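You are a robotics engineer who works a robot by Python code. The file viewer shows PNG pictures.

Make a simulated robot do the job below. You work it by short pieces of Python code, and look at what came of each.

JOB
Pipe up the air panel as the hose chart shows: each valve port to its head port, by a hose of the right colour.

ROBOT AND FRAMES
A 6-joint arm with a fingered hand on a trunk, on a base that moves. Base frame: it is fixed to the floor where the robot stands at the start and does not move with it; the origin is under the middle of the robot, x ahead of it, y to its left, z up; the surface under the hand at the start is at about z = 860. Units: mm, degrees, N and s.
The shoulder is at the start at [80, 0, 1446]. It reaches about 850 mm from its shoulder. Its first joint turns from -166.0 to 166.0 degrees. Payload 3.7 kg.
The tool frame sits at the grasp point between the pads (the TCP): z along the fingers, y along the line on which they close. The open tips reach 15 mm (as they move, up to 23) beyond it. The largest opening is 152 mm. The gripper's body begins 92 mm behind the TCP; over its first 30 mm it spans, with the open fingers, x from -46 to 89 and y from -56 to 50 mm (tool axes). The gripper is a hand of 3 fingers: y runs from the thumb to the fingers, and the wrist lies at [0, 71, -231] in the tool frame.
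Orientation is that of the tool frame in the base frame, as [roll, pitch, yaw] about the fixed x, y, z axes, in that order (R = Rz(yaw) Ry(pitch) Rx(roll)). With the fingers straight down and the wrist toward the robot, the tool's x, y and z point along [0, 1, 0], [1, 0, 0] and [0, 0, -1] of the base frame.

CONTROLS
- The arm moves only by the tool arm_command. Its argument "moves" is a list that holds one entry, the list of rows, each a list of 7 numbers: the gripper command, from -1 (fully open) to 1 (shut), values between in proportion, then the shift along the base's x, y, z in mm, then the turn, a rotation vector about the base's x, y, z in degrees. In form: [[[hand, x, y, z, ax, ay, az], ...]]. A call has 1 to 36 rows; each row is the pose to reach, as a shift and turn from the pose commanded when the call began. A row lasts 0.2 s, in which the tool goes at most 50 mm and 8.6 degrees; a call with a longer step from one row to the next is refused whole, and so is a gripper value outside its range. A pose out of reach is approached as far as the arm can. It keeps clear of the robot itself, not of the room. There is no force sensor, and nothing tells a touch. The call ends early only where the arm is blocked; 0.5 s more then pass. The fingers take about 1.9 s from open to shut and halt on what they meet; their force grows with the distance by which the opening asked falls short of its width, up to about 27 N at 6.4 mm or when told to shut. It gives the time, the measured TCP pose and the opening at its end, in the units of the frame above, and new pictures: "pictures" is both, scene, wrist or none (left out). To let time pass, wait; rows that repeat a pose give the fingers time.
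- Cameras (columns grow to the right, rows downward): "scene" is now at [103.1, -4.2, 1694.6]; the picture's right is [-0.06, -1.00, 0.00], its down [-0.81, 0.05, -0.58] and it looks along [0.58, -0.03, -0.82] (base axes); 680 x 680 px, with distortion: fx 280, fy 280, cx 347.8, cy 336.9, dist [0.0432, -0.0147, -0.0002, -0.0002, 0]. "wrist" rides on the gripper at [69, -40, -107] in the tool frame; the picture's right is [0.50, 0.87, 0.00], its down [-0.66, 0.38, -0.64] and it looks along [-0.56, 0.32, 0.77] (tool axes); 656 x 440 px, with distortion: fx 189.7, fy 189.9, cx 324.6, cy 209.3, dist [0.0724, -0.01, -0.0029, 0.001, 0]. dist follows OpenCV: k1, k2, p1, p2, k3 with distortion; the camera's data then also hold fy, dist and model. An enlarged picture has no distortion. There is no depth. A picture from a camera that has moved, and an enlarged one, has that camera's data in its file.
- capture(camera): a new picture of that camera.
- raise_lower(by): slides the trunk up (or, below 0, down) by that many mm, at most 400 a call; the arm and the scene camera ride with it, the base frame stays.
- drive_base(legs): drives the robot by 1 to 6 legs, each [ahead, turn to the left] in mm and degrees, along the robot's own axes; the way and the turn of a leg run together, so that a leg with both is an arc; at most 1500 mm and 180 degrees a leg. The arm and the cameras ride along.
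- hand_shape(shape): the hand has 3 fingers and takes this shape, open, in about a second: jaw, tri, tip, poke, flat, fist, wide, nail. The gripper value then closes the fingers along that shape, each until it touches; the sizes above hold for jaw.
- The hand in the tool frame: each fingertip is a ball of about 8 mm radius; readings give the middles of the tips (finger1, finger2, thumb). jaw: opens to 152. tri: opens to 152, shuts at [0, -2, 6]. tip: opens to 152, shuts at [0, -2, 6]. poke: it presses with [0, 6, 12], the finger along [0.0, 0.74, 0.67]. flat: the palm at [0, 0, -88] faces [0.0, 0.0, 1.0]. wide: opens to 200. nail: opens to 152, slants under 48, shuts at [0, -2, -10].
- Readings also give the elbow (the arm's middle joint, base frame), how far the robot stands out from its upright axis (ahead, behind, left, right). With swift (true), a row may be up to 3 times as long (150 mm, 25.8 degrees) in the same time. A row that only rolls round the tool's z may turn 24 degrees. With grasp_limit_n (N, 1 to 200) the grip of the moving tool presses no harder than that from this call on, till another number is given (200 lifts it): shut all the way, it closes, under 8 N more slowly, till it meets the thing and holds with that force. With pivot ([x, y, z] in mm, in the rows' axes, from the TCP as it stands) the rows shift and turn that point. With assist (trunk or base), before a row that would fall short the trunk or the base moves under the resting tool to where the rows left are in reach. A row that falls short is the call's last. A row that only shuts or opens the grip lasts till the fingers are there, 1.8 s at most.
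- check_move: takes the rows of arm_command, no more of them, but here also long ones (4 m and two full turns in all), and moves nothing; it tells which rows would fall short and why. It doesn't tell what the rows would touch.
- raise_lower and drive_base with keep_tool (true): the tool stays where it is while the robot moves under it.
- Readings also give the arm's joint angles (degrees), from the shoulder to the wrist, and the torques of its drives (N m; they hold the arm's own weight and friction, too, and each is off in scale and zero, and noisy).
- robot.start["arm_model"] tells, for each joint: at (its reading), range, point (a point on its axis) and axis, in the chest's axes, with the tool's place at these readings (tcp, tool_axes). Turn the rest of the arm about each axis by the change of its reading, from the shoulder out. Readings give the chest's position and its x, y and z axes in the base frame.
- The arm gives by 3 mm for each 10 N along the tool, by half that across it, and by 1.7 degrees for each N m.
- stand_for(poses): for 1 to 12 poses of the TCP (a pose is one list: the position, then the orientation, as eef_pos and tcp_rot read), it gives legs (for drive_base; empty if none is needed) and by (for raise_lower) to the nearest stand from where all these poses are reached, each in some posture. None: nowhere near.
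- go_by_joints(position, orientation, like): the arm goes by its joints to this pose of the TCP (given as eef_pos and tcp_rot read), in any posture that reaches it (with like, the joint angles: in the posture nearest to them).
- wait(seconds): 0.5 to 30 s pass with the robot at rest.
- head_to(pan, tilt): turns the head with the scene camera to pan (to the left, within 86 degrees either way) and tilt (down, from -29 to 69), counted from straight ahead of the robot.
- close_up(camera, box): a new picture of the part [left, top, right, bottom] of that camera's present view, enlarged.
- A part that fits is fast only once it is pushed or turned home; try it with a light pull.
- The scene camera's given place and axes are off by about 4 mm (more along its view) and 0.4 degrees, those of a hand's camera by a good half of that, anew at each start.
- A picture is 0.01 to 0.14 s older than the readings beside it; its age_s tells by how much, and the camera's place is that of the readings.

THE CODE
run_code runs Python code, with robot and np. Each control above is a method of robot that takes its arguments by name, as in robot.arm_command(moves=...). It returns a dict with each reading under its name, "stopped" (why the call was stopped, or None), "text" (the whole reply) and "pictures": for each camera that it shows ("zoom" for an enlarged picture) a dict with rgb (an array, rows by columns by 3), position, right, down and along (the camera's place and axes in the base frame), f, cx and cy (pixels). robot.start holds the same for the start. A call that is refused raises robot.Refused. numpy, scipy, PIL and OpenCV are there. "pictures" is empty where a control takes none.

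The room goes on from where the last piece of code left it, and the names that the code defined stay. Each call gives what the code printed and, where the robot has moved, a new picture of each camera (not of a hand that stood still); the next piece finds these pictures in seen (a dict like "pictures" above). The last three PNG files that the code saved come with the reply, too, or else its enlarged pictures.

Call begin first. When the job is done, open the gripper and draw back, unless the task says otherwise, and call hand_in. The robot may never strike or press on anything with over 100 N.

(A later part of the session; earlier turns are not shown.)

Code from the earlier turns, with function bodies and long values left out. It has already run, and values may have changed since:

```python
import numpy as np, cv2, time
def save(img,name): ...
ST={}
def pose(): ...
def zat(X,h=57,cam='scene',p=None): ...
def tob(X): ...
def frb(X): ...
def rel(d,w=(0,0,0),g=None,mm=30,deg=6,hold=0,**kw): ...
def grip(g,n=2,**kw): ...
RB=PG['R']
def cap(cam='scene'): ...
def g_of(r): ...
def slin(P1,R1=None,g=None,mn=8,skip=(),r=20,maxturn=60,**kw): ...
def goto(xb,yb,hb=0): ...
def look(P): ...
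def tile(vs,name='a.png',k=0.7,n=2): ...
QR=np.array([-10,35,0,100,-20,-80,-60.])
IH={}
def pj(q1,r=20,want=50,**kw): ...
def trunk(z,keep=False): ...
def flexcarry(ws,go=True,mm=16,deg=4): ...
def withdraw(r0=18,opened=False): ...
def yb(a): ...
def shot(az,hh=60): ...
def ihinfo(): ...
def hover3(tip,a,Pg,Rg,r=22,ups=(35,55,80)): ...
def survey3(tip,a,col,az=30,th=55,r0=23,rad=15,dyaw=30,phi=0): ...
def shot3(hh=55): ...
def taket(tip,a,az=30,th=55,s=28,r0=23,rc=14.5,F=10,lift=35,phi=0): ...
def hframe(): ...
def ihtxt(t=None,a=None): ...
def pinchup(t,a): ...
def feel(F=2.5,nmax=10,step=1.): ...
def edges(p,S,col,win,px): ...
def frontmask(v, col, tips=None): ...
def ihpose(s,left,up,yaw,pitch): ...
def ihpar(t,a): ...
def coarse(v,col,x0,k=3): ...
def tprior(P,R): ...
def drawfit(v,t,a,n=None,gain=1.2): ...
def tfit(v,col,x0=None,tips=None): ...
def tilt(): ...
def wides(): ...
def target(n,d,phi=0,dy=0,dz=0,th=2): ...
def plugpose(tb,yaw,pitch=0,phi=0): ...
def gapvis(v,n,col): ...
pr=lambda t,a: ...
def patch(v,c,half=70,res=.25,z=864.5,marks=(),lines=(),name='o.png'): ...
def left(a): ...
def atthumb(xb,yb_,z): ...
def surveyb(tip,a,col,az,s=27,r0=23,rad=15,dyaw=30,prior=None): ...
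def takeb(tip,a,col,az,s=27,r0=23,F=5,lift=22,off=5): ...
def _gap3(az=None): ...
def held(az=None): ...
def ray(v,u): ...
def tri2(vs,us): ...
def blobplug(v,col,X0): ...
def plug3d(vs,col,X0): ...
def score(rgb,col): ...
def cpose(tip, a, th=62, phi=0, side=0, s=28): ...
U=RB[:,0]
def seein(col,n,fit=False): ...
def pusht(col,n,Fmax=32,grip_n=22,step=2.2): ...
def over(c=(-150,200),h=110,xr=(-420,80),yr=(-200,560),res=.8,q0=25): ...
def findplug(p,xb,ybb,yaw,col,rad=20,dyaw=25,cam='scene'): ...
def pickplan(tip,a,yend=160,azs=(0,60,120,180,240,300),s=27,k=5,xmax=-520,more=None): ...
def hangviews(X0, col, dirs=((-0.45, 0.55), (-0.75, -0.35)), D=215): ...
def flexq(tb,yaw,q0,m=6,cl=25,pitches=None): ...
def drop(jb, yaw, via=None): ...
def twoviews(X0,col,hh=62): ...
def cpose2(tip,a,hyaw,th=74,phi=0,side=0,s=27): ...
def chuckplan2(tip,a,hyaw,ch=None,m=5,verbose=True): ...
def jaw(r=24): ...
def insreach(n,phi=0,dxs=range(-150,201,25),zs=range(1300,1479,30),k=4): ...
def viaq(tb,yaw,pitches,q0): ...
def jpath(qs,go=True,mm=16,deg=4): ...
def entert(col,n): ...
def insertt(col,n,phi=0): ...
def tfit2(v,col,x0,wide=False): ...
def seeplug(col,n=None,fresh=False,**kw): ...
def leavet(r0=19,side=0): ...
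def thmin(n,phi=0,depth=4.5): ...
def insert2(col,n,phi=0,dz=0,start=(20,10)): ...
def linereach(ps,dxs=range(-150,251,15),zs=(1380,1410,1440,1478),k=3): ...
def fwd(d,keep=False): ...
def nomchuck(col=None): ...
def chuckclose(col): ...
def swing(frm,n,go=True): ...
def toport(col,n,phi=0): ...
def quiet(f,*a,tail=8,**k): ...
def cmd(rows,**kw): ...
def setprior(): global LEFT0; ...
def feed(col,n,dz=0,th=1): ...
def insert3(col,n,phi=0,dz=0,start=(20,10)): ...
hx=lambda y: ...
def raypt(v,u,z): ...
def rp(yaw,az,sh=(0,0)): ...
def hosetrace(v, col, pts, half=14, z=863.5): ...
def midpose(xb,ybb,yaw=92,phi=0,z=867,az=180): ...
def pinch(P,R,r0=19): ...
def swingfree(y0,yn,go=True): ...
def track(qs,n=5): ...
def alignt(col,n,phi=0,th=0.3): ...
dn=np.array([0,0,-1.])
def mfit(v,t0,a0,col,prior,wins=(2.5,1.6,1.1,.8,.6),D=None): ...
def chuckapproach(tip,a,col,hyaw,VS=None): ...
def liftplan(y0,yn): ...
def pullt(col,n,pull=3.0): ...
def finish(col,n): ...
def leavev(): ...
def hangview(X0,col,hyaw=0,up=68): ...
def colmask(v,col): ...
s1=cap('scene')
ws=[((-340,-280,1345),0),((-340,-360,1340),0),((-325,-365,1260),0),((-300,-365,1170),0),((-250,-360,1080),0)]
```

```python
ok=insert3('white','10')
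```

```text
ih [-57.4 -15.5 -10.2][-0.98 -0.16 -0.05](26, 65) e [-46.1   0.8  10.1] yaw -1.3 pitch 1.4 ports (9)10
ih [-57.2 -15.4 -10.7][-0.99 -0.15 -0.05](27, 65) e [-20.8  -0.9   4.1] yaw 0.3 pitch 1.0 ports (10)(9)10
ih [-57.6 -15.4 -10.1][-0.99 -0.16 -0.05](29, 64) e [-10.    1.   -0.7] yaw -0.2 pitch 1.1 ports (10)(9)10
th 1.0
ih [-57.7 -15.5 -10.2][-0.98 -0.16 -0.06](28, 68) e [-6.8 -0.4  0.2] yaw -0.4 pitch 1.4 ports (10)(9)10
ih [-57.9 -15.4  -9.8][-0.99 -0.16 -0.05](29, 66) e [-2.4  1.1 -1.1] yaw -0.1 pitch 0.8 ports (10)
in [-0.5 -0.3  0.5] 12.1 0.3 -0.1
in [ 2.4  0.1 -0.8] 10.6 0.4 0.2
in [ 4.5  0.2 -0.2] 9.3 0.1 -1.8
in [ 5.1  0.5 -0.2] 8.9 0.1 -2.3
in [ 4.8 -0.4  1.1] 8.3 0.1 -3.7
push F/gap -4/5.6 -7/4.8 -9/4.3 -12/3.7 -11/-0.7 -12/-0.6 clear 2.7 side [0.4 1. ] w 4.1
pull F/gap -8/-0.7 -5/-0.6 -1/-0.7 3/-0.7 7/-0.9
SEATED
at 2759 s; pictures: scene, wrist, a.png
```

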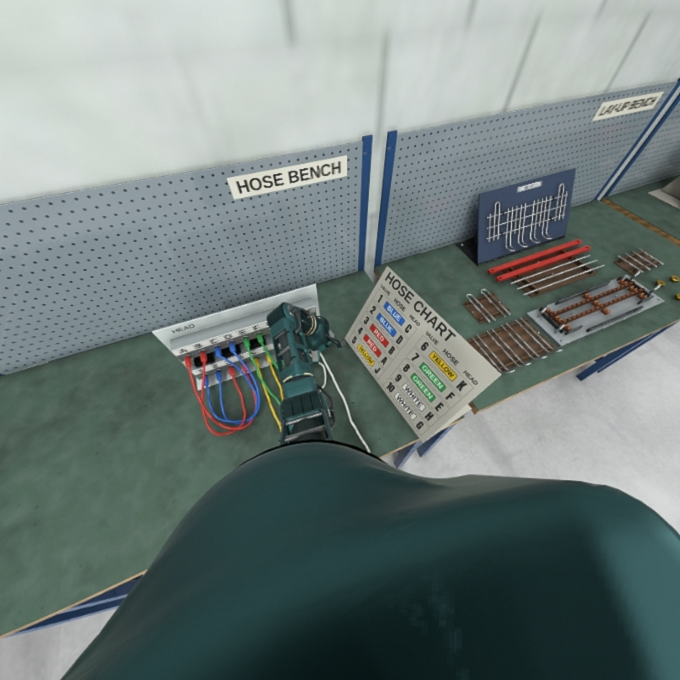

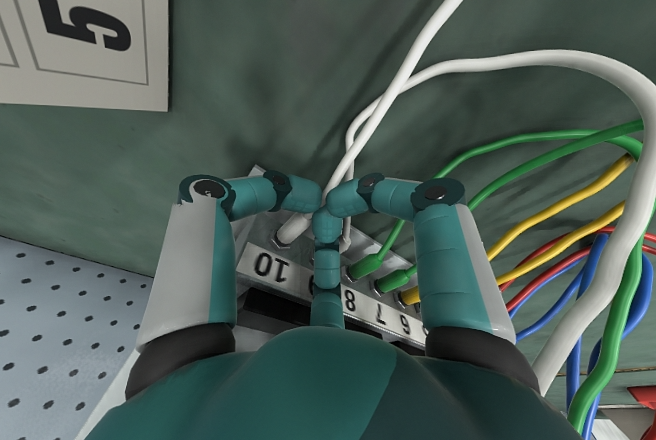

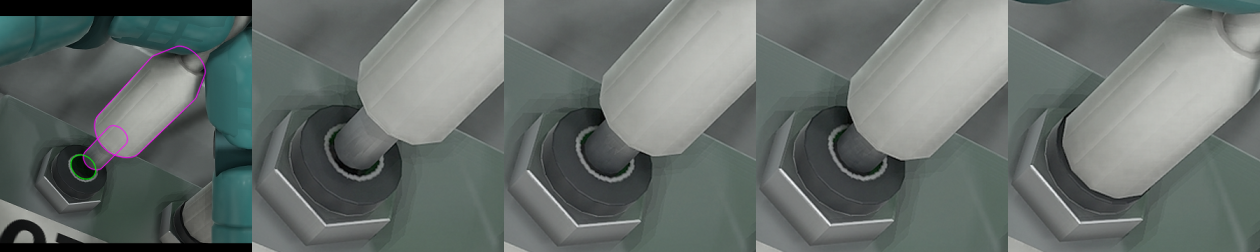

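```python
grip(g_of(18),n=3,grasp_limit_n=200)
rel(-4*U+[0,0,6],mm=4);rel(-8*U+[0,0,18],mm=7)
P,R=pose();slin(P+RB@[-12,-35,20],R,r=18,mn=3,mm=8,hold=1);w1=cap('wrist')
withdraw(opened=True)
trunk(1478);q=QR.copy();q[0]=-40;pj(q,r=18);goto(-820,-290,0)
look(frb([-430,-350,830]))
z=zat(frb([-430,-350,830]),45,p=cap('scene'));save(z['rgb'],'a.png');save(w1['rgb'],'b.png')
```

```text
base [-819.9  -288.51   -0.54]
at 2778 s; pictures: scene, wrist, a.png, b.png
```

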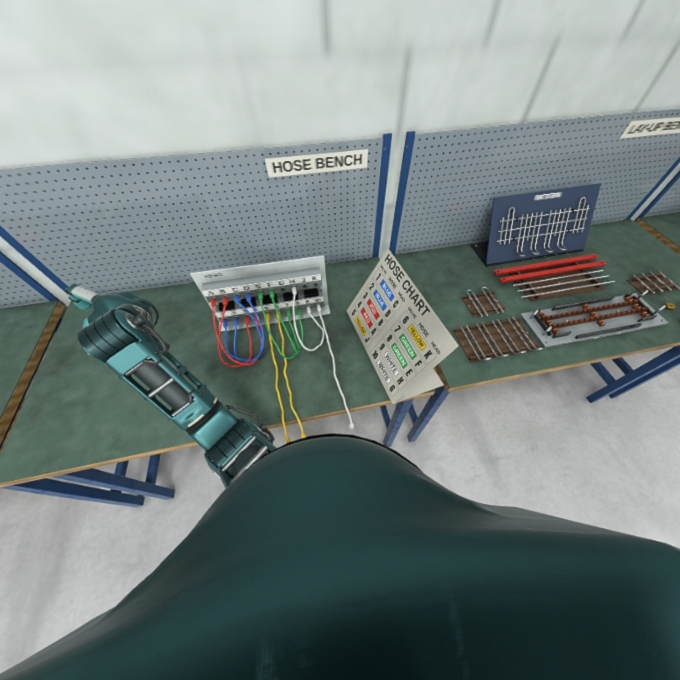

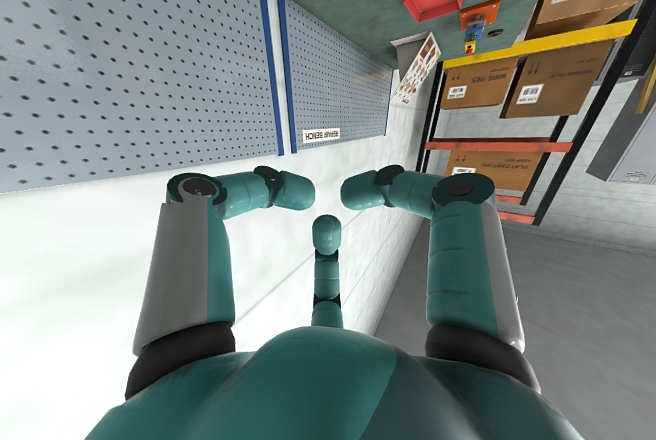

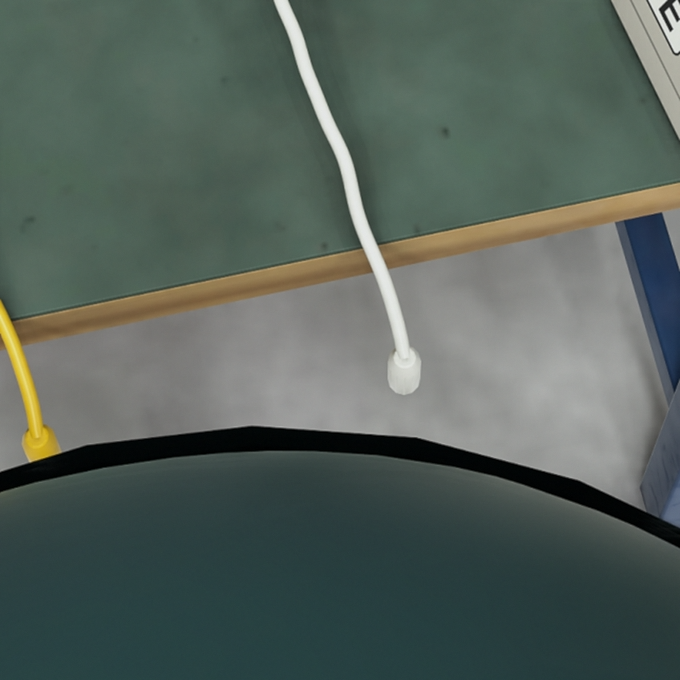

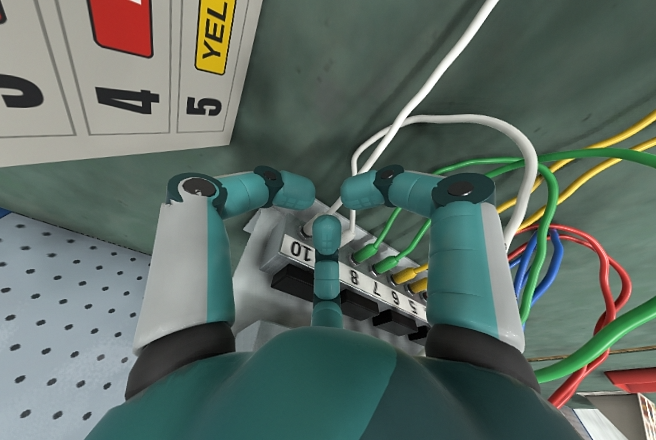

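```python
X0=raypt(z,(404,371),836)+4*U;print(tob(X0))
pj(QR,r=19);jaw();nomchuck('white')
tip,a=hangview(X0,'white',hyaw=5)
t,a_=chuckapproach(tip,dn,'white',5);print(ST['joint angles'])
```

```text
[[-444.43 -373.13  836.  ]]
chuck (0.0, 74, 0, 0, array([   9.,  -16.,   96.,  -38.,  -42., -109.]))
[[-444.82 -373.31  807.17]] [ 0.02  0.01 -1.  ] [(9, 70, 91)]
chuck (0.0, 74, 0, 0, array([   9.,  -16.,   94.,  -39.,  -41., -108.]))
hover fit [ 0.2 -0.3 -1.1] [(14, 70, 92)]
in fingers s 29.3 left 0.6 up 5.4 yaw -1.8 pitch 0.0 [(19, 70, 97)] off [-1.7 -1.6 -0.1]
[9.0, -15.5, 0.0, 93.9, -39.1, -40.7, -107.7]
at 2794 s; pictures: scene, wrist, b.png, a.png
```

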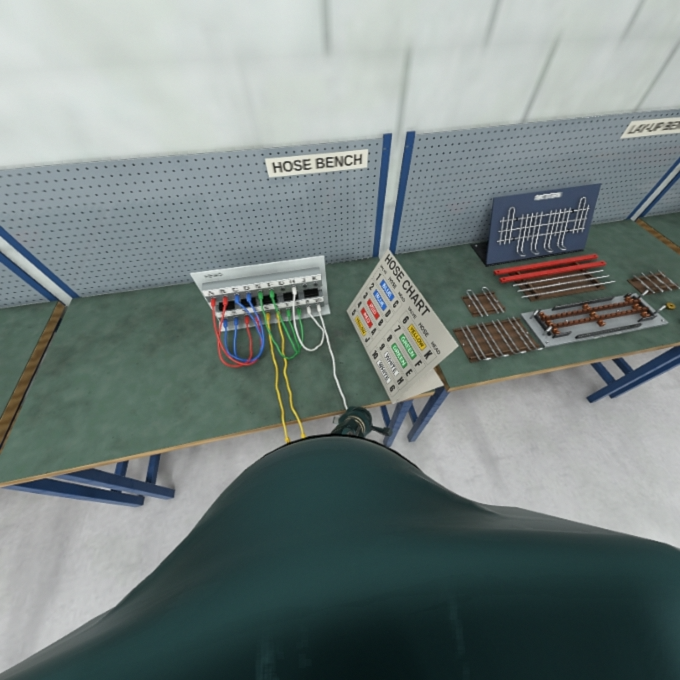

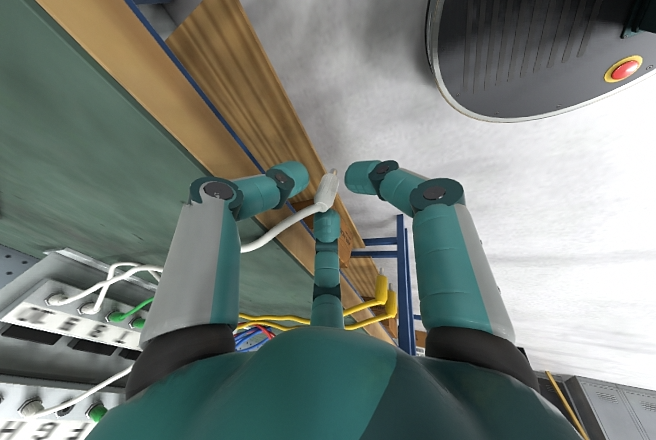

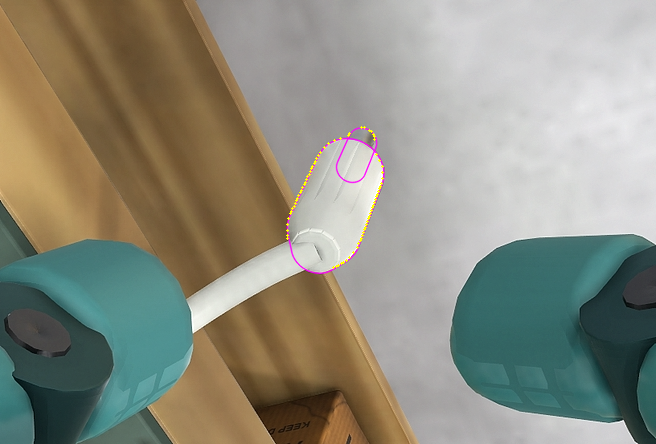

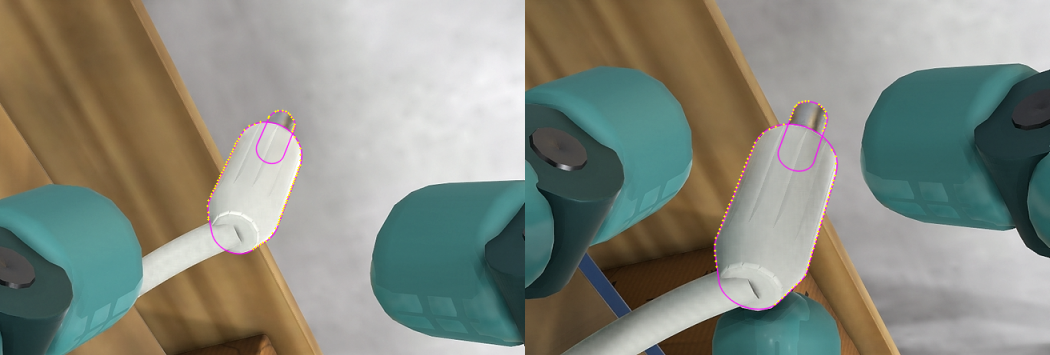

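```python
chuckclose('white')
P,R=pose();slin(P+RB@[10,48,6],R,r=14,mm=8,mn=3)
quiet(swing,'10','G')
toport('white','G')
```

```text
[[10.7, 5.8, 5.8], [-10.7, 7.2, 6.4], [-0.3, -12.1, 6.2]] 9.8
ih s 28.9 left 0.0 up 6.1 yaw -1.5 pitch -3.1(16, 18)
[   5.   12.    0.   96.  -27. -108. -111.] -68 -30
[  21.   23.    0.   79.    6. -104. -132.] -40 -60
[  31.   24.    0.   69.   30. -104. -109.] -15 -60
[  29.   23.    0.   46.   72. -105.  -55.] 15 0
clear 39.3 len/az/off [(391, 208, 99), (383, 199, 94), (377, 192, 89), (373, 187, 87), (367, 191, 84), (361, 196, 82), (354, 200, 81), (348, 206, 83),
  via ([-175, np.float64(-217.99743773920414), 1088], 8) pitch 0 roll 0 [  5.   3.   0.  96.  57. -60.   5.]
  clear 67.2 91.9 yaw change -37
(np.float64(-16.8), 0, 1390, 20, [0.0, 24.0, 76.0, 49.0, -51.0, 16.0], [0.0, 42.0, 40.0, 64.0, -41.0, -6.0])
(np.float64(-19.6), 0, 1390, 20, [0.0, 24.0, 76.0, 49.0, -51.0, 16.0], [0.0, 42.0, 40.0, 64.0, -41.0, -6.0])
  pose [  0.  19.   0.  91.  44. -57.  24.]
  pose [  0.  23.   0.  78.  48. -52.  17.]
  clear 194.9 66.4 yaw change -8
ih s 28.2 left 0.1 up 5.6 yaw -0.7 pitch -4.0(18, 14) e [-49.8   0.9  20.8] yaw 1.1 pitch -1.1 cam 7
at 2823 s; pictures: scene, wrist, b.png
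```

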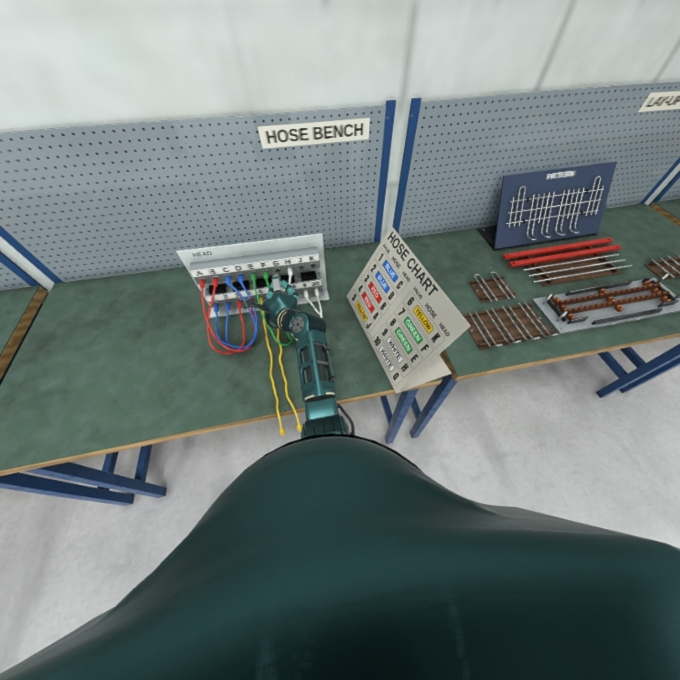

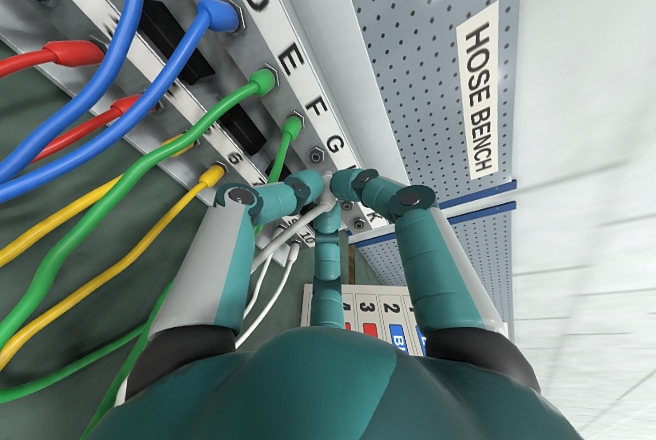

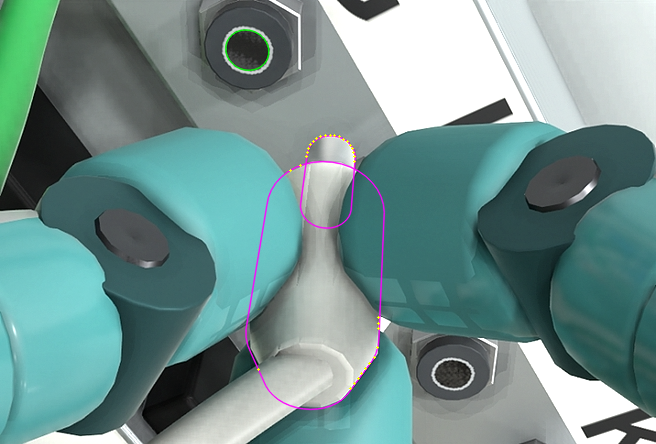

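```python
def plugin(col,n,phi=0,th=.3):
    setprior()
    ims=alignt(col,n,phi,th)[2:];ims+=entert(col,n)[1::2];tile(ims,'b.png',k=.8,n=4)
    if IH['gap']<10.5 and IH['F'][0]>-6 and abs(IH['gap']-(11.7-IH['e'][0]))<2: return finish(col,n)
    print('LOOK')
ok=plugin('white','G')
```

```text
prior -0.5 6.3
ih s 29.9 left -0.6 up 5.6 yaw -0.9 pitch -5.1(18, 13) e [-48.2   0.1  20.2] yaw 0.9 pitch -2.2 cam 7
ih s 29.0 left -0.5 up 5.3 yaw -0.3 pitch -3.9(18, 13) e [-28.    0.8   7.8] yaw 0.2 pitch 1.8 cam 5
ih s 29.2 left -0.5 up 5.2 yaw -0.3 pitch -4.1(18, 14) e [-15.   -0.2   3.4] yaw 0.2 pitch -0.0 cam 6
spread [0.9 0.1 0.3 0.6 1.2]
  e [-8.2  0.1 -1.1] yp 0.1 0.3 exp 19.9 gap [ 6.3 15.3 16. ] F [0. 0. 0.] cam 4
  e [-2.7  0.5 -0.8] yp 0.2 0.2 exp 14.4 gap [13.7 13.8 14.1 14.5 14.5 14.9] F [0. 0. 0.] cam 4
  e [-1.   0.   0.1] yp 0.2 0.2 exp 12.7 gap [12.3 12.9 12.6 12.7 12.8 12.4 12.7] F [-0.6  0.3 -0.2] cam 4
  e [ 0.6 -0.5  0.4] yp 0.2 0.1 exp 11.1 gap [12.3 11.9 11.5 11.3 11.1] F [-1.6 -0.1 -0.2] cam 4
  e [ 1.9 -0.1  0.1] yp 0.2 0.1 exp 9.8 gap [ 9.8 10.4 10.1 10.2  9.9 10.1] F [-3.3 -0.5  0.1] cam 3
  e [ 3.2 -0.1  0.1] yp 0.2 0.1 exp 8.5 gap [8.8 9.4 9.1 9.  5.6 8.8 8.9] F [-3.3 -0.2 -0.1] cam 3
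  e [ 4.3  0.  -0.1] yp 0.2 0.2 exp 7.4 gap [8.  8.6 8.3 8.4 5.6 8.1] F [-5.3 -0.4  0.3] cam 3
  e [6.  0.  0.1] yp 0.3 0.1 exp 5.7 gap [6.8 6.5 6.5 5.6 6.1 6.4] F [-7.8 -0.4  0. ] cam 3
  e [6.8 0.3 0.2] yp 0.3 0.0 exp 4.9 gap [5.8 4.  5.6 5.5 5.4 4.1] F [-8.5 -0.3 -0.9] cam 3
  e [ 7.8  0.4 -0. ] yp 0.3 0.1 exp 3.9 gap [4.3 4.9 4.1 4.8 4.9 3.7 3.8] F [-13.1  -1.    1.1] cam 3
  e [ 8.4  0.2 -0. ] yp 0.3 0.0 exp 3.3 gap [4.  4.6 4.  3.5 3.5 3.8 3.8] F [-14.7  -0.2   1. ] cam 3
  e [11.   0.1 -0.2] yp 0.4 0.1 exp 0.7 gap [1.5 2.2 1.8 2.  2.  1.7] F [-16.3  -0.8   1.4] cam 3
  e [12.9  0.1  0. ] yp 0.4 0.0 exp -1.2 gap [ 0.2 -0.1 -0.  -0.  -0.3 -0.1] F [-18.3  -0.2   1.3] cam 3
  e [13.1  0.1  0.1] yp 0.5 -0.1 exp -1.4 gap [ 0.2 -0.2 -0.1 -0.1 -0.5 -0.2] F [-18.9  -0.1   0. ] cam 3
home
pull [-17, -10, -5, 0, 2, 5]
  e [11.2 -0.2  0.4] yp 0.2 0.1 exp 0.5 gap [0.9 0.4 0.4 0.4 0.1 0.2] F [ 5.   0.8 -0.3] cam 3
SEATED G
at 2843 s; pictures: scene, wrist, b.png, a.png
```

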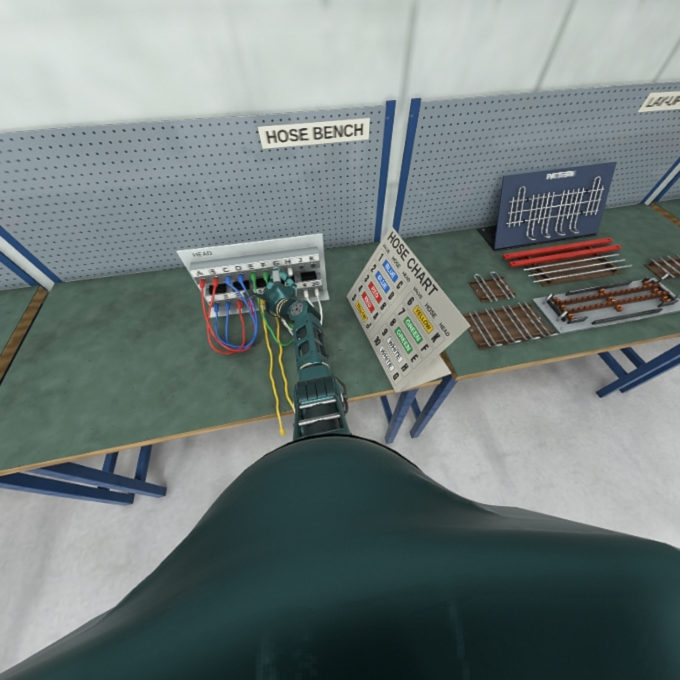

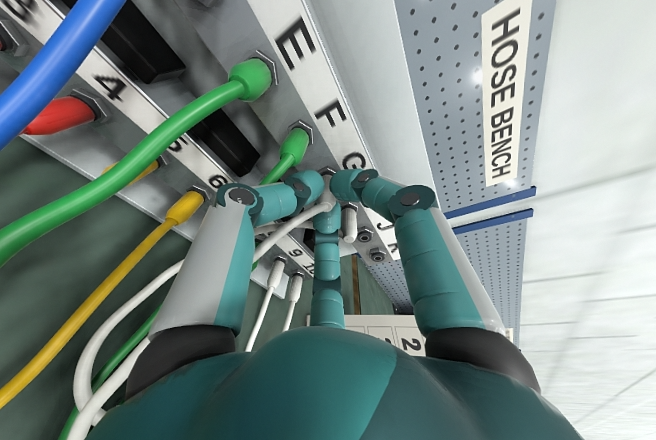

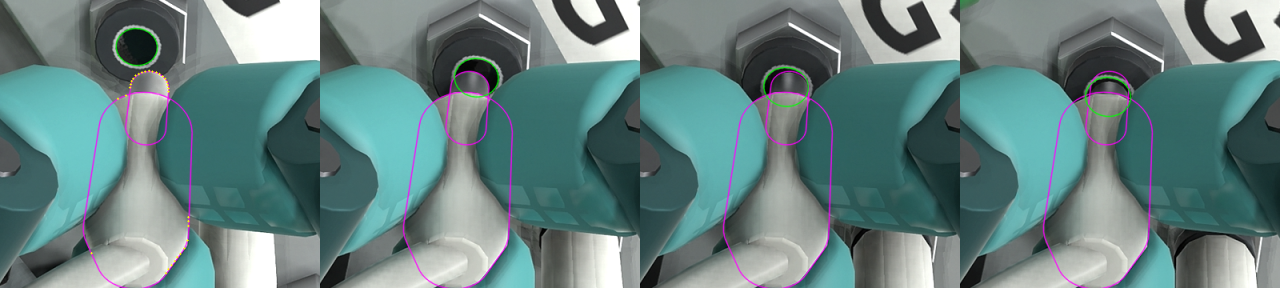

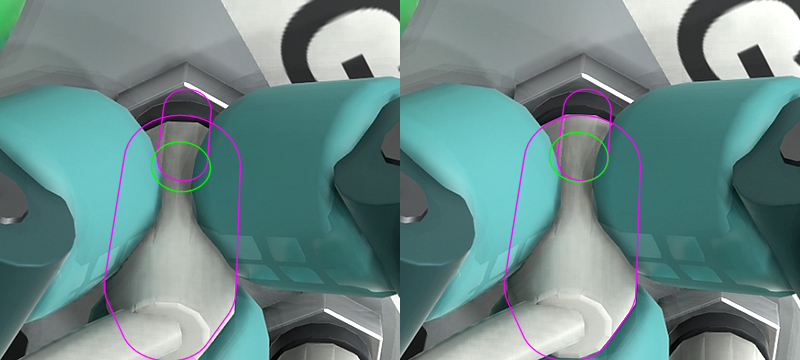

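```python
def repush(col,n,Fend=-15):
    seein(col,n)
    for i in range(10):
        rel(RB@np.r_[2.5,np.clip(.3*IH['F'][1:],-1,1)],hold=2);seein(col,n)
        if IH['F'][0]<Fend: break
    rel(-6*U,mm=3,hold=2);seein(col,n)
repush('white','G')
def leaveh(side=0):
    grip(g_of(18),n=4,grasp_limit_n=200);rel(-30*U,mm=5);rel(-35*U+[0,0,6],mm=6,hold=1);w1=cap('wrist')
    rel(RB@[-25,side,20],mm=6,hold=1);w2=cap('wrist');tile([w1['rgb'],w2['rgb']],k=.9)
leaveh(4)
```

```text
e [11.6 -0.1  0.3] yp 0.3 0.1 exp 0.1 gap [0.8 0.4 0.4 0.4 0.  0.2] F [0.3 0.3 0.3] cam 3
  e [11.7 -0.1  0.2] yp 0.3 0.1 exp -0.0 gap [0.8 0.4 0.4 0.4 0.1 0.3] F [-3.8  0.6  1.4] cam 3
  e [12.  -0.1  0.1] yp 0.4 -0.0 exp -0.3 gap [0.9 0.5 0.5 0.5 0.2 0.4] F [-8.2 -0.1  0.2] cam 3
  e [12.3 -0.   0.1] yp 0.4 -0.0 exp -0.6 gap [0.8 0.4 0.4 0.4 0.1 0.3] F [-15.8  -1.8   1.5] cam 3
  e [11.8  0.   0.2] yp 0.3 0.0 exp -0.1 gap [0.6 0.3 0.3 0.3 0.  0.2] F [-4.2  0.1 -0. ] cam 3
at 2853 s; pictures: scene, wrist, a.png
```

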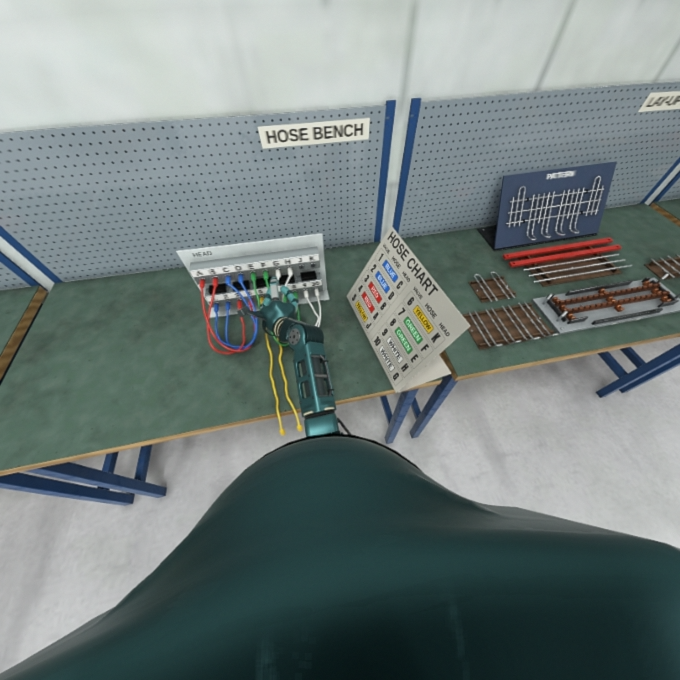

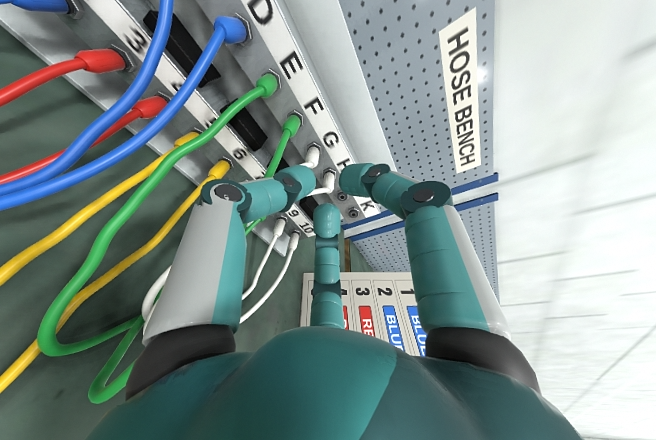

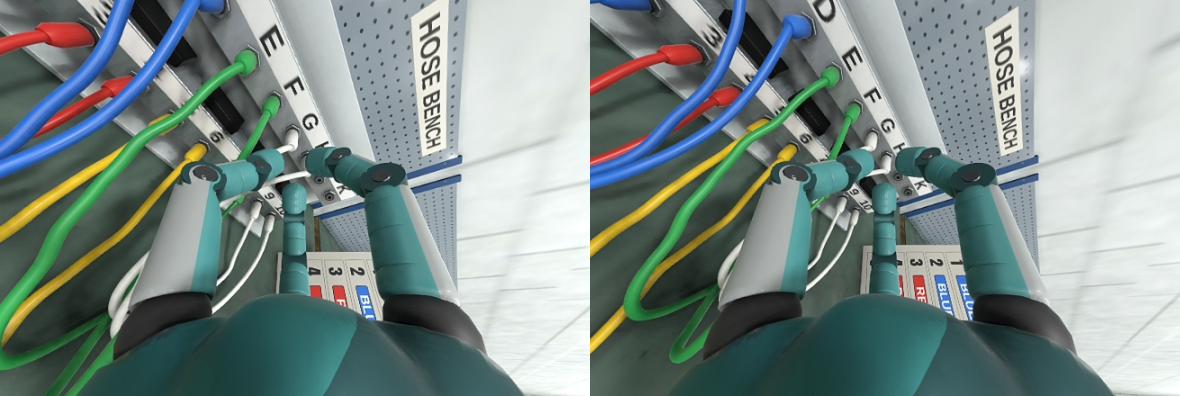

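```python
P,R=pose();slin(P+RB@[-5,4,75],R,r=18,mm=12,mn=3)
trunk(1478);q=QR.copy();q[0]=-45;pj(q,r=18);goto(-822,-170,0)
look(frb([-250,-220,900]))
z=zat(frb([-200,-200,900]),105,p=cap('scene'));save(z['rgb'],'a.png')
z2=zat(frb([-440,-190,830]),40,p=cap('scene'));save(z2['rgb'],'b.png')
```

```text
base [-826.29 -175.95    0.16]
at 2872 s; pictures: scene, wrist, a.png, b.png
```

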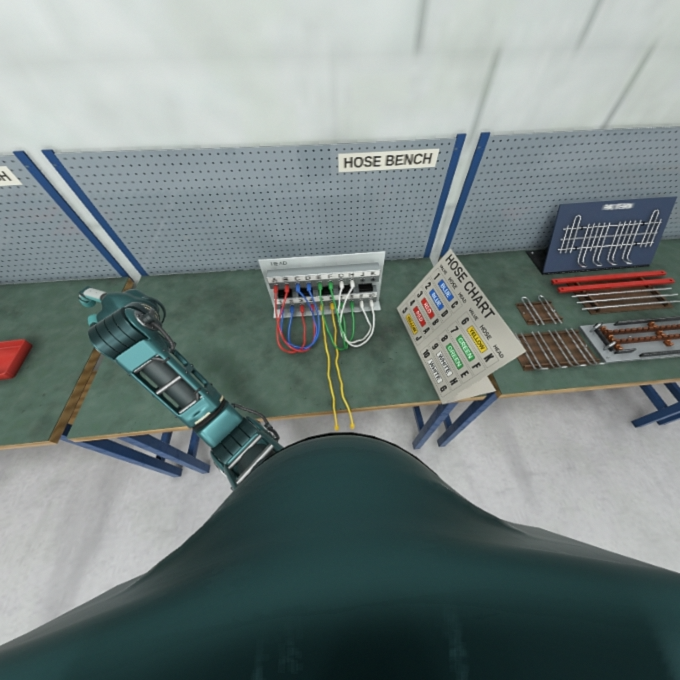

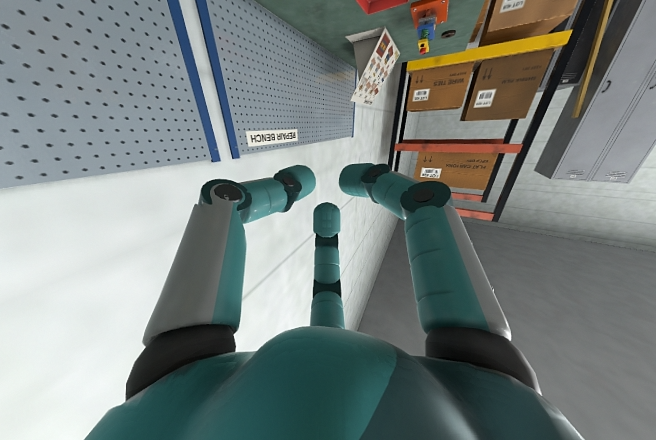

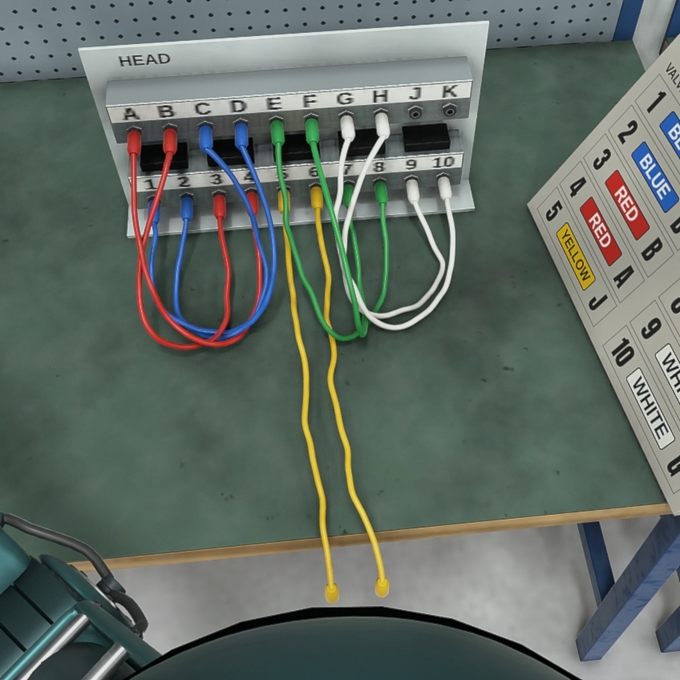

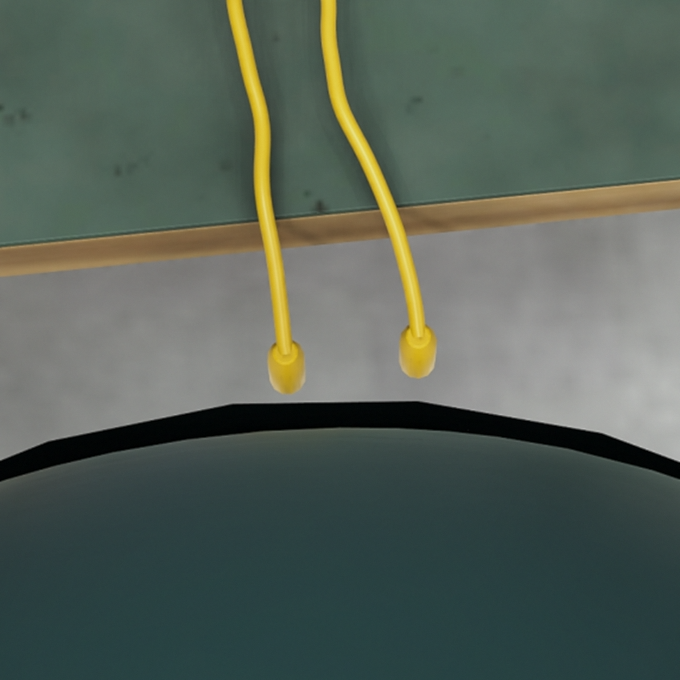

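```python
X0=raypt(z2,(418,350),838)+4*U;print(tob(X0))
pj(QR,r=19);jaw();nomchuck('yellow')
tip,a=hangview(X0,'yellow',hyaw=12)
t,a_=chuckapproach(tip,dn,'yellow',12);print(ST['joint angles'],tob(t))
```

```text
[[-444.52 -219.51  838.  ]]
chuck (0.0, 74, 0, 0, array([   3.,  -16.,   96.,  -37.,  -42., -110.]))
[[-445.51 -217.33  805.72]] [ 0.01  0.01 -1.  ] [(16, 68, 89)]
chuck (0.0, 74, 0, 0, array([   2.,  -16.,   94.,  -39.,  -41., -107.]))
hover fit [-1.8 -0.6  1.7] [(16, 68, 92)]
in fingers s 29.4 left 0.8 up 3.9 yaw -1.1 pitch 0.9 [(20, 60, 97)] off [-2.8 -2.5  0.4]
[3.1, -16.3, 0.0, 94.7, -38.5, -40.1, -108.5] [[-445.4  -218.17  809.18]]
at 2886 s; pictures: scene, wrist, b.png, a.png
```

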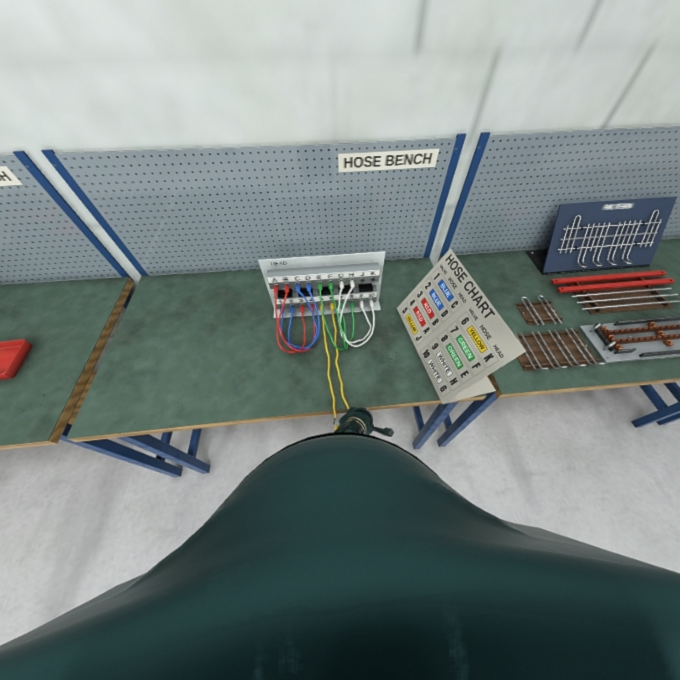

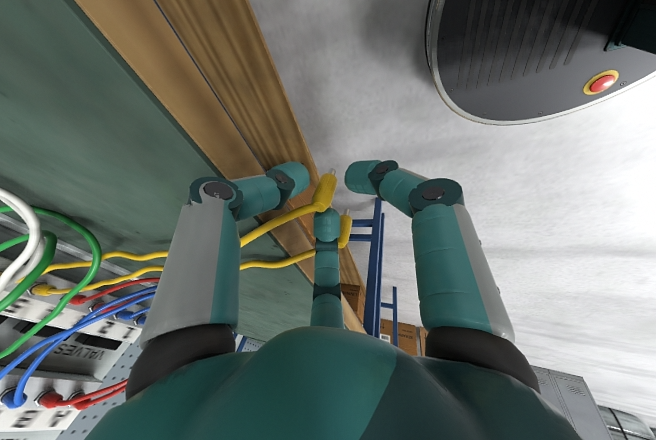

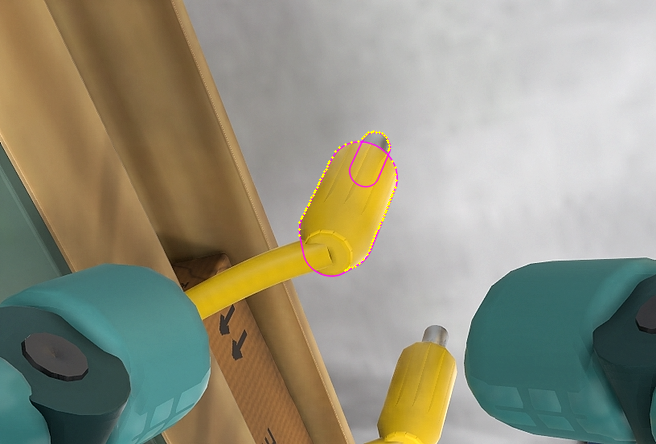

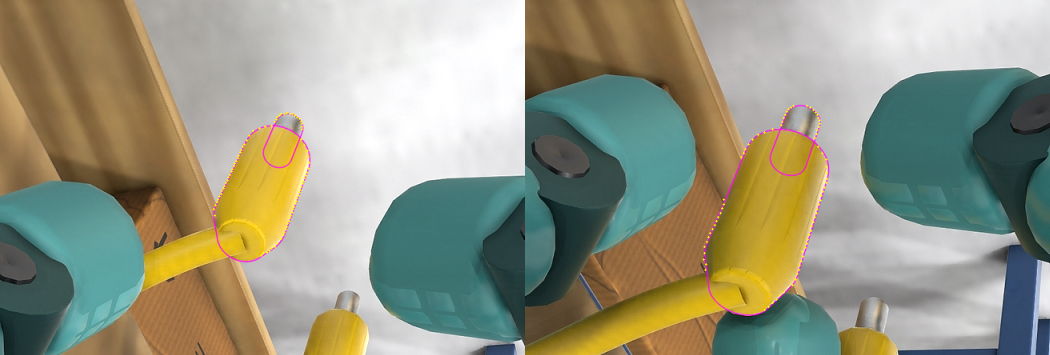

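```python
chuckclose('yellow')
quiet(swing,'6','K')
toport('yellow','K')
```

```text
[[9.7, 6.3, 5.6], [-10.7, 5.8, 6.0], [-0.8, -12.9, 5.0]] 10.8
ih s 26.7 left -0.3 up 4.5 yaw -0.5 pitch -7.0(18, 20)
[   8.   15.    0.   90.  -25. -108. -114.] -68 -30
[  20.   30.    0.   65.    0. -108. -124.] -40 -45
[  31.   34.    0.   49.   27. -107. -105.] -15 -45
[  42.   32.    0.   48.   56. -108.  -60.] 0 -15
clear 31.1 len/az/off [(399, 207, 97), (389, 196, 91), (381, 187, 87), (375, 180, 86), (367, 181, 84), (360, 182, 83), (354, 183, 83), (350, 185, 84),
  via ([-175, np.float64(-331.9961566088062), 1088], 8) pitch 0 roll 0 [ 39.  20.   0.  69.  70. -84. -22.]
  clear 114.3 123.1 yaw change -37
(-11.6, 25, 1300, 23, [29.0, 33.0, 77.0, 62.0, -76.0, 5.0], [25.0, 48.0, 45.0, 67.0, -65.0, -10.0])
base [-800.7 -172.7    0.5] None
(-20.0, 0, 1300, 23, [30.0, 34.0, 77.0, 63.0, -76.0, 5.0], [26.0, 48.0, 45.0, 67.0, -65.0, -10.0])
  pose [ 32.  30.   0.  90.  62. -82.  12.]
  pose [ 30.  33.   0.  78.  62. -77.   5.]
  clear 153.3 64.4 yaw change -8
ih s 26.9 left -0.3 up 4.3 yaw -0.2 pitch -7.7(19, 19) e [-48.9  -1.3  20.8] yaw 0.3 pitch -0.7 cam 6
at 2915 s; pictures: scene, wrist, b.png
```

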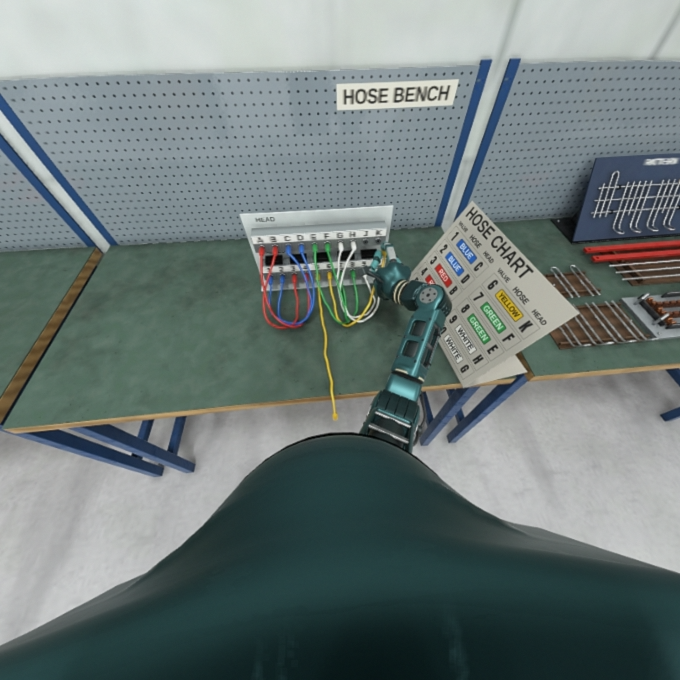

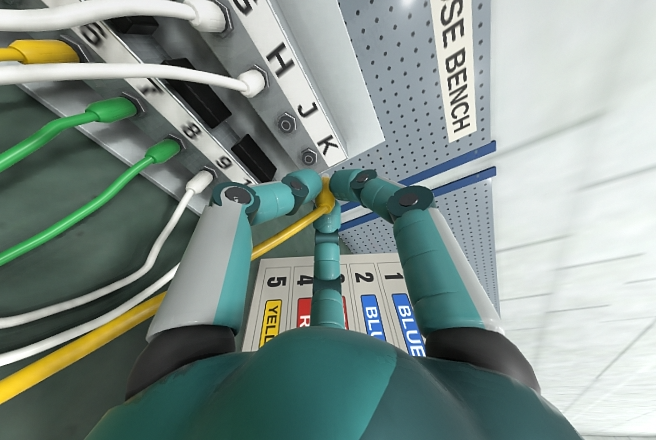

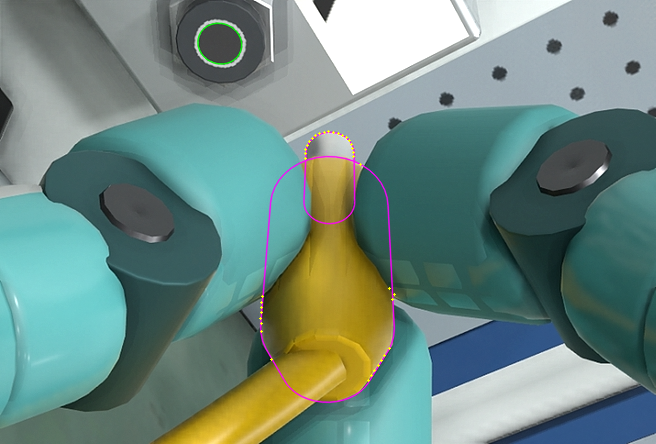

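```python
ok=plugin('yellow','K')
```

```text
prior 0.0 5.3
ih s 26.6 left -0.0 up 4.5 yaw -0.4 pitch -7.8(18, 18) e [-49.3  -1.2  20.9] yaw 0.1 pitch -0.8 cam 6
ih s 26.6 left 0.0 up 4.5 yaw -0.5 pitch -7.9(17, 19) e [-26.   -0.5   8.6] yaw 0.2 pitch 0.1 cam 5
ih s 26.6 left -0.1 up 4.4 yaw -0.3 pitch -7.8(18, 19) e [-14.6  -0.2   2.1] yaw -0.2 pitch 0.2 cam 5
spread [0.1 0.1 0.1 0.2 0.1]
  e [-7.9  0.4 -0.2] yp 0.1 0.6 exp 19.6 gap [] F [0. 0. 0.] cam 3
  e [-2.9  0.3 -0.6] yp 0.1 0.6 exp 14.6 gap [14.1 14.1 14.5 14.8 15. ] F [0. 0. 0.] cam 3
  e [-1.4 -0.1  0.9] yp 0.2 0.6 exp 13.1 gap [12.9 12.7 12.6 12.6 12.1] F [-0.1  0.1 -0.4] cam 3
  e [ 0.8 -0.7  0.1] yp 0.2 0.7 exp 10.9 gap [12.  11.9 12.  11.9 11.8] F [ 0.7 -0.  -0.3] cam 3
  e [ 2.1  0.  -0.4] yp 0.0 0.6 exp 9.6 gap [ 9.6 10.  10.2 10.4 10.3] F [-0.6 -0.8 -0. ] cam 3
  e [ 3.1 -0.2 -0.3] yp 0.1 0.7 exp 8.6 gap [9.5 9.5 9.7 9.6] F [-3.7 -0.7 -0. ] cam 3
  e [ 4.3 -0.1 -0.4] yp 0.2 0.6 exp 7.4 gap [8.7 8.9 9.  8.9] F [-3.4 -0.3  0. ] cam 3
  e [ 6.7 -0.3 -0.3] yp 0.2 0.6 exp 5.0 gap [6.2 6.5 6.7 6.6] F [-5.3 -0.1 -0.1] cam 3
  e [ 7.5 -0.4  0.2] yp 0.2 0.5 exp 4.2 gap [5.7 5.7 5.7 5.7] F [-5.6  0.6 -1.2] cam 3
  e [ 8.2 -0.4 -0. ] yp 0.2 0.6 exp 3.5 gap [5.5 5.2 5.4 5.2] F [-8.4  0.9 -0.5] cam 3
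  e [ 9.3 -0.2  0. ] yp 0.2 0.6 exp 2.4 gap [4.  4.4 4.6 4.4] F [-11.5   0.2  -0.4] cam 3
  e [12.8 -0.2 -0.1] yp 0.2 0.6 exp -1.1 gap [0.5 0.6 0.4] F [-11.   -0.   -0.1] cam 3
  e [13.2 -0.1  0. ] yp 0.1 0.6 exp -1.5 gap [-0.   0.1 -0. ] F [-11.3  -0.3  -0.5] cam 3
  e [13.9 -0.1  0.1] yp 0.2 0.5 exp -2.2 gap [-0.7 -0.6 -0.8] F [-11.1  -0.   -0.8] cam 3
  e [14.1 -0.1  0.1] yp 0.2 0.6 exp -2.4 gap [-0.8 -0.6 -0.8] F [-14.    0.2   0.6] cam 3
home
pull [-9, -3, 0, 4]
  e [12.9 -0.   0. ] yp 0.0 0.7 exp -1.2 gap [-0.6 -0.5 -0.6] F [ 3.5 -0.6  1.1] cam 3
SEATED K
at 2936 s; pictures: scene, wrist, b.png, a.png
```

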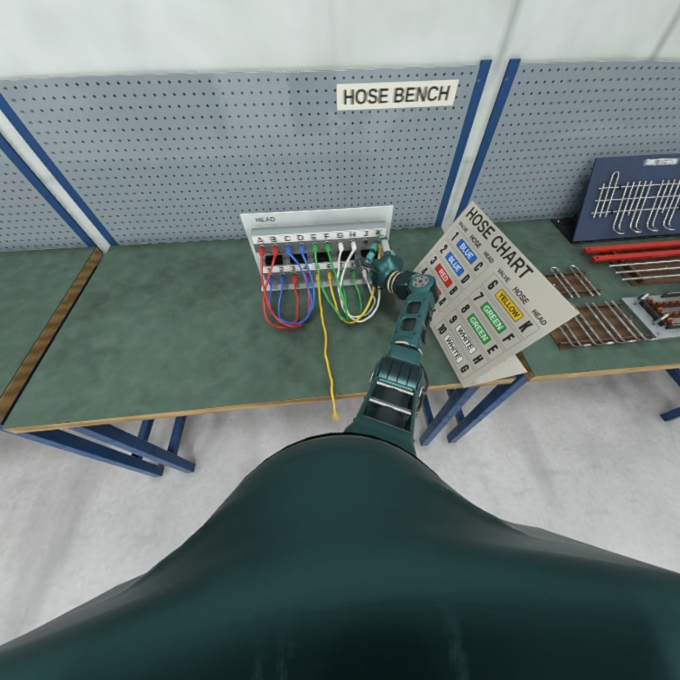

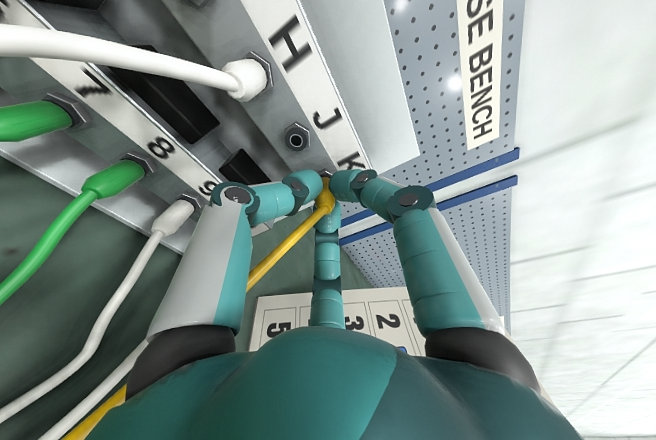

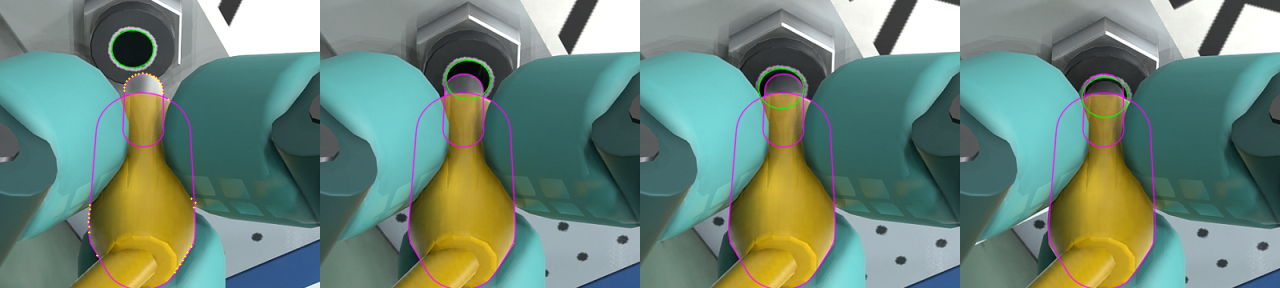

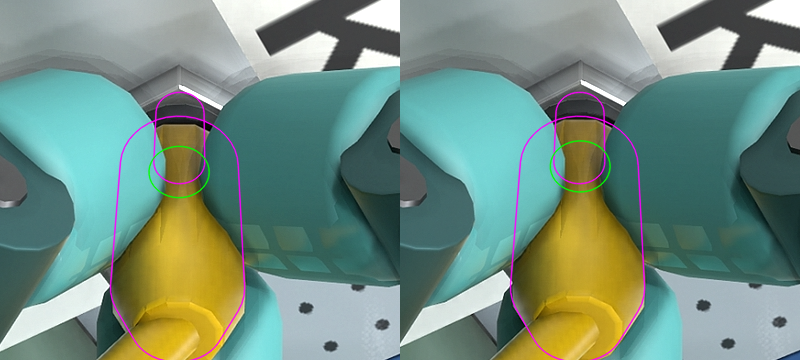

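```python
leaveh(0)
P,R=pose();slin(P+RB@[-5,0,75],R,r=18,mm=12,mn=3)
trunk(1478);q=QR.copy();q[0]=-45;pj(q,r=18);fwd(-26)
look(frb([-250,-220,900]))
z=zat(frb([-200,-200,900]),105,p=cap('scene'));save(z['rgb'],'c.png')
z2=zat(frb([-440,-170,830]),40,p=cap('scene'));save(z2['rgb'],'b.png')
```

```text
base [-825.6 -169.     0.2] None
at 2955 s; pictures: scene, wrist, a.png, c.png, b.png
```

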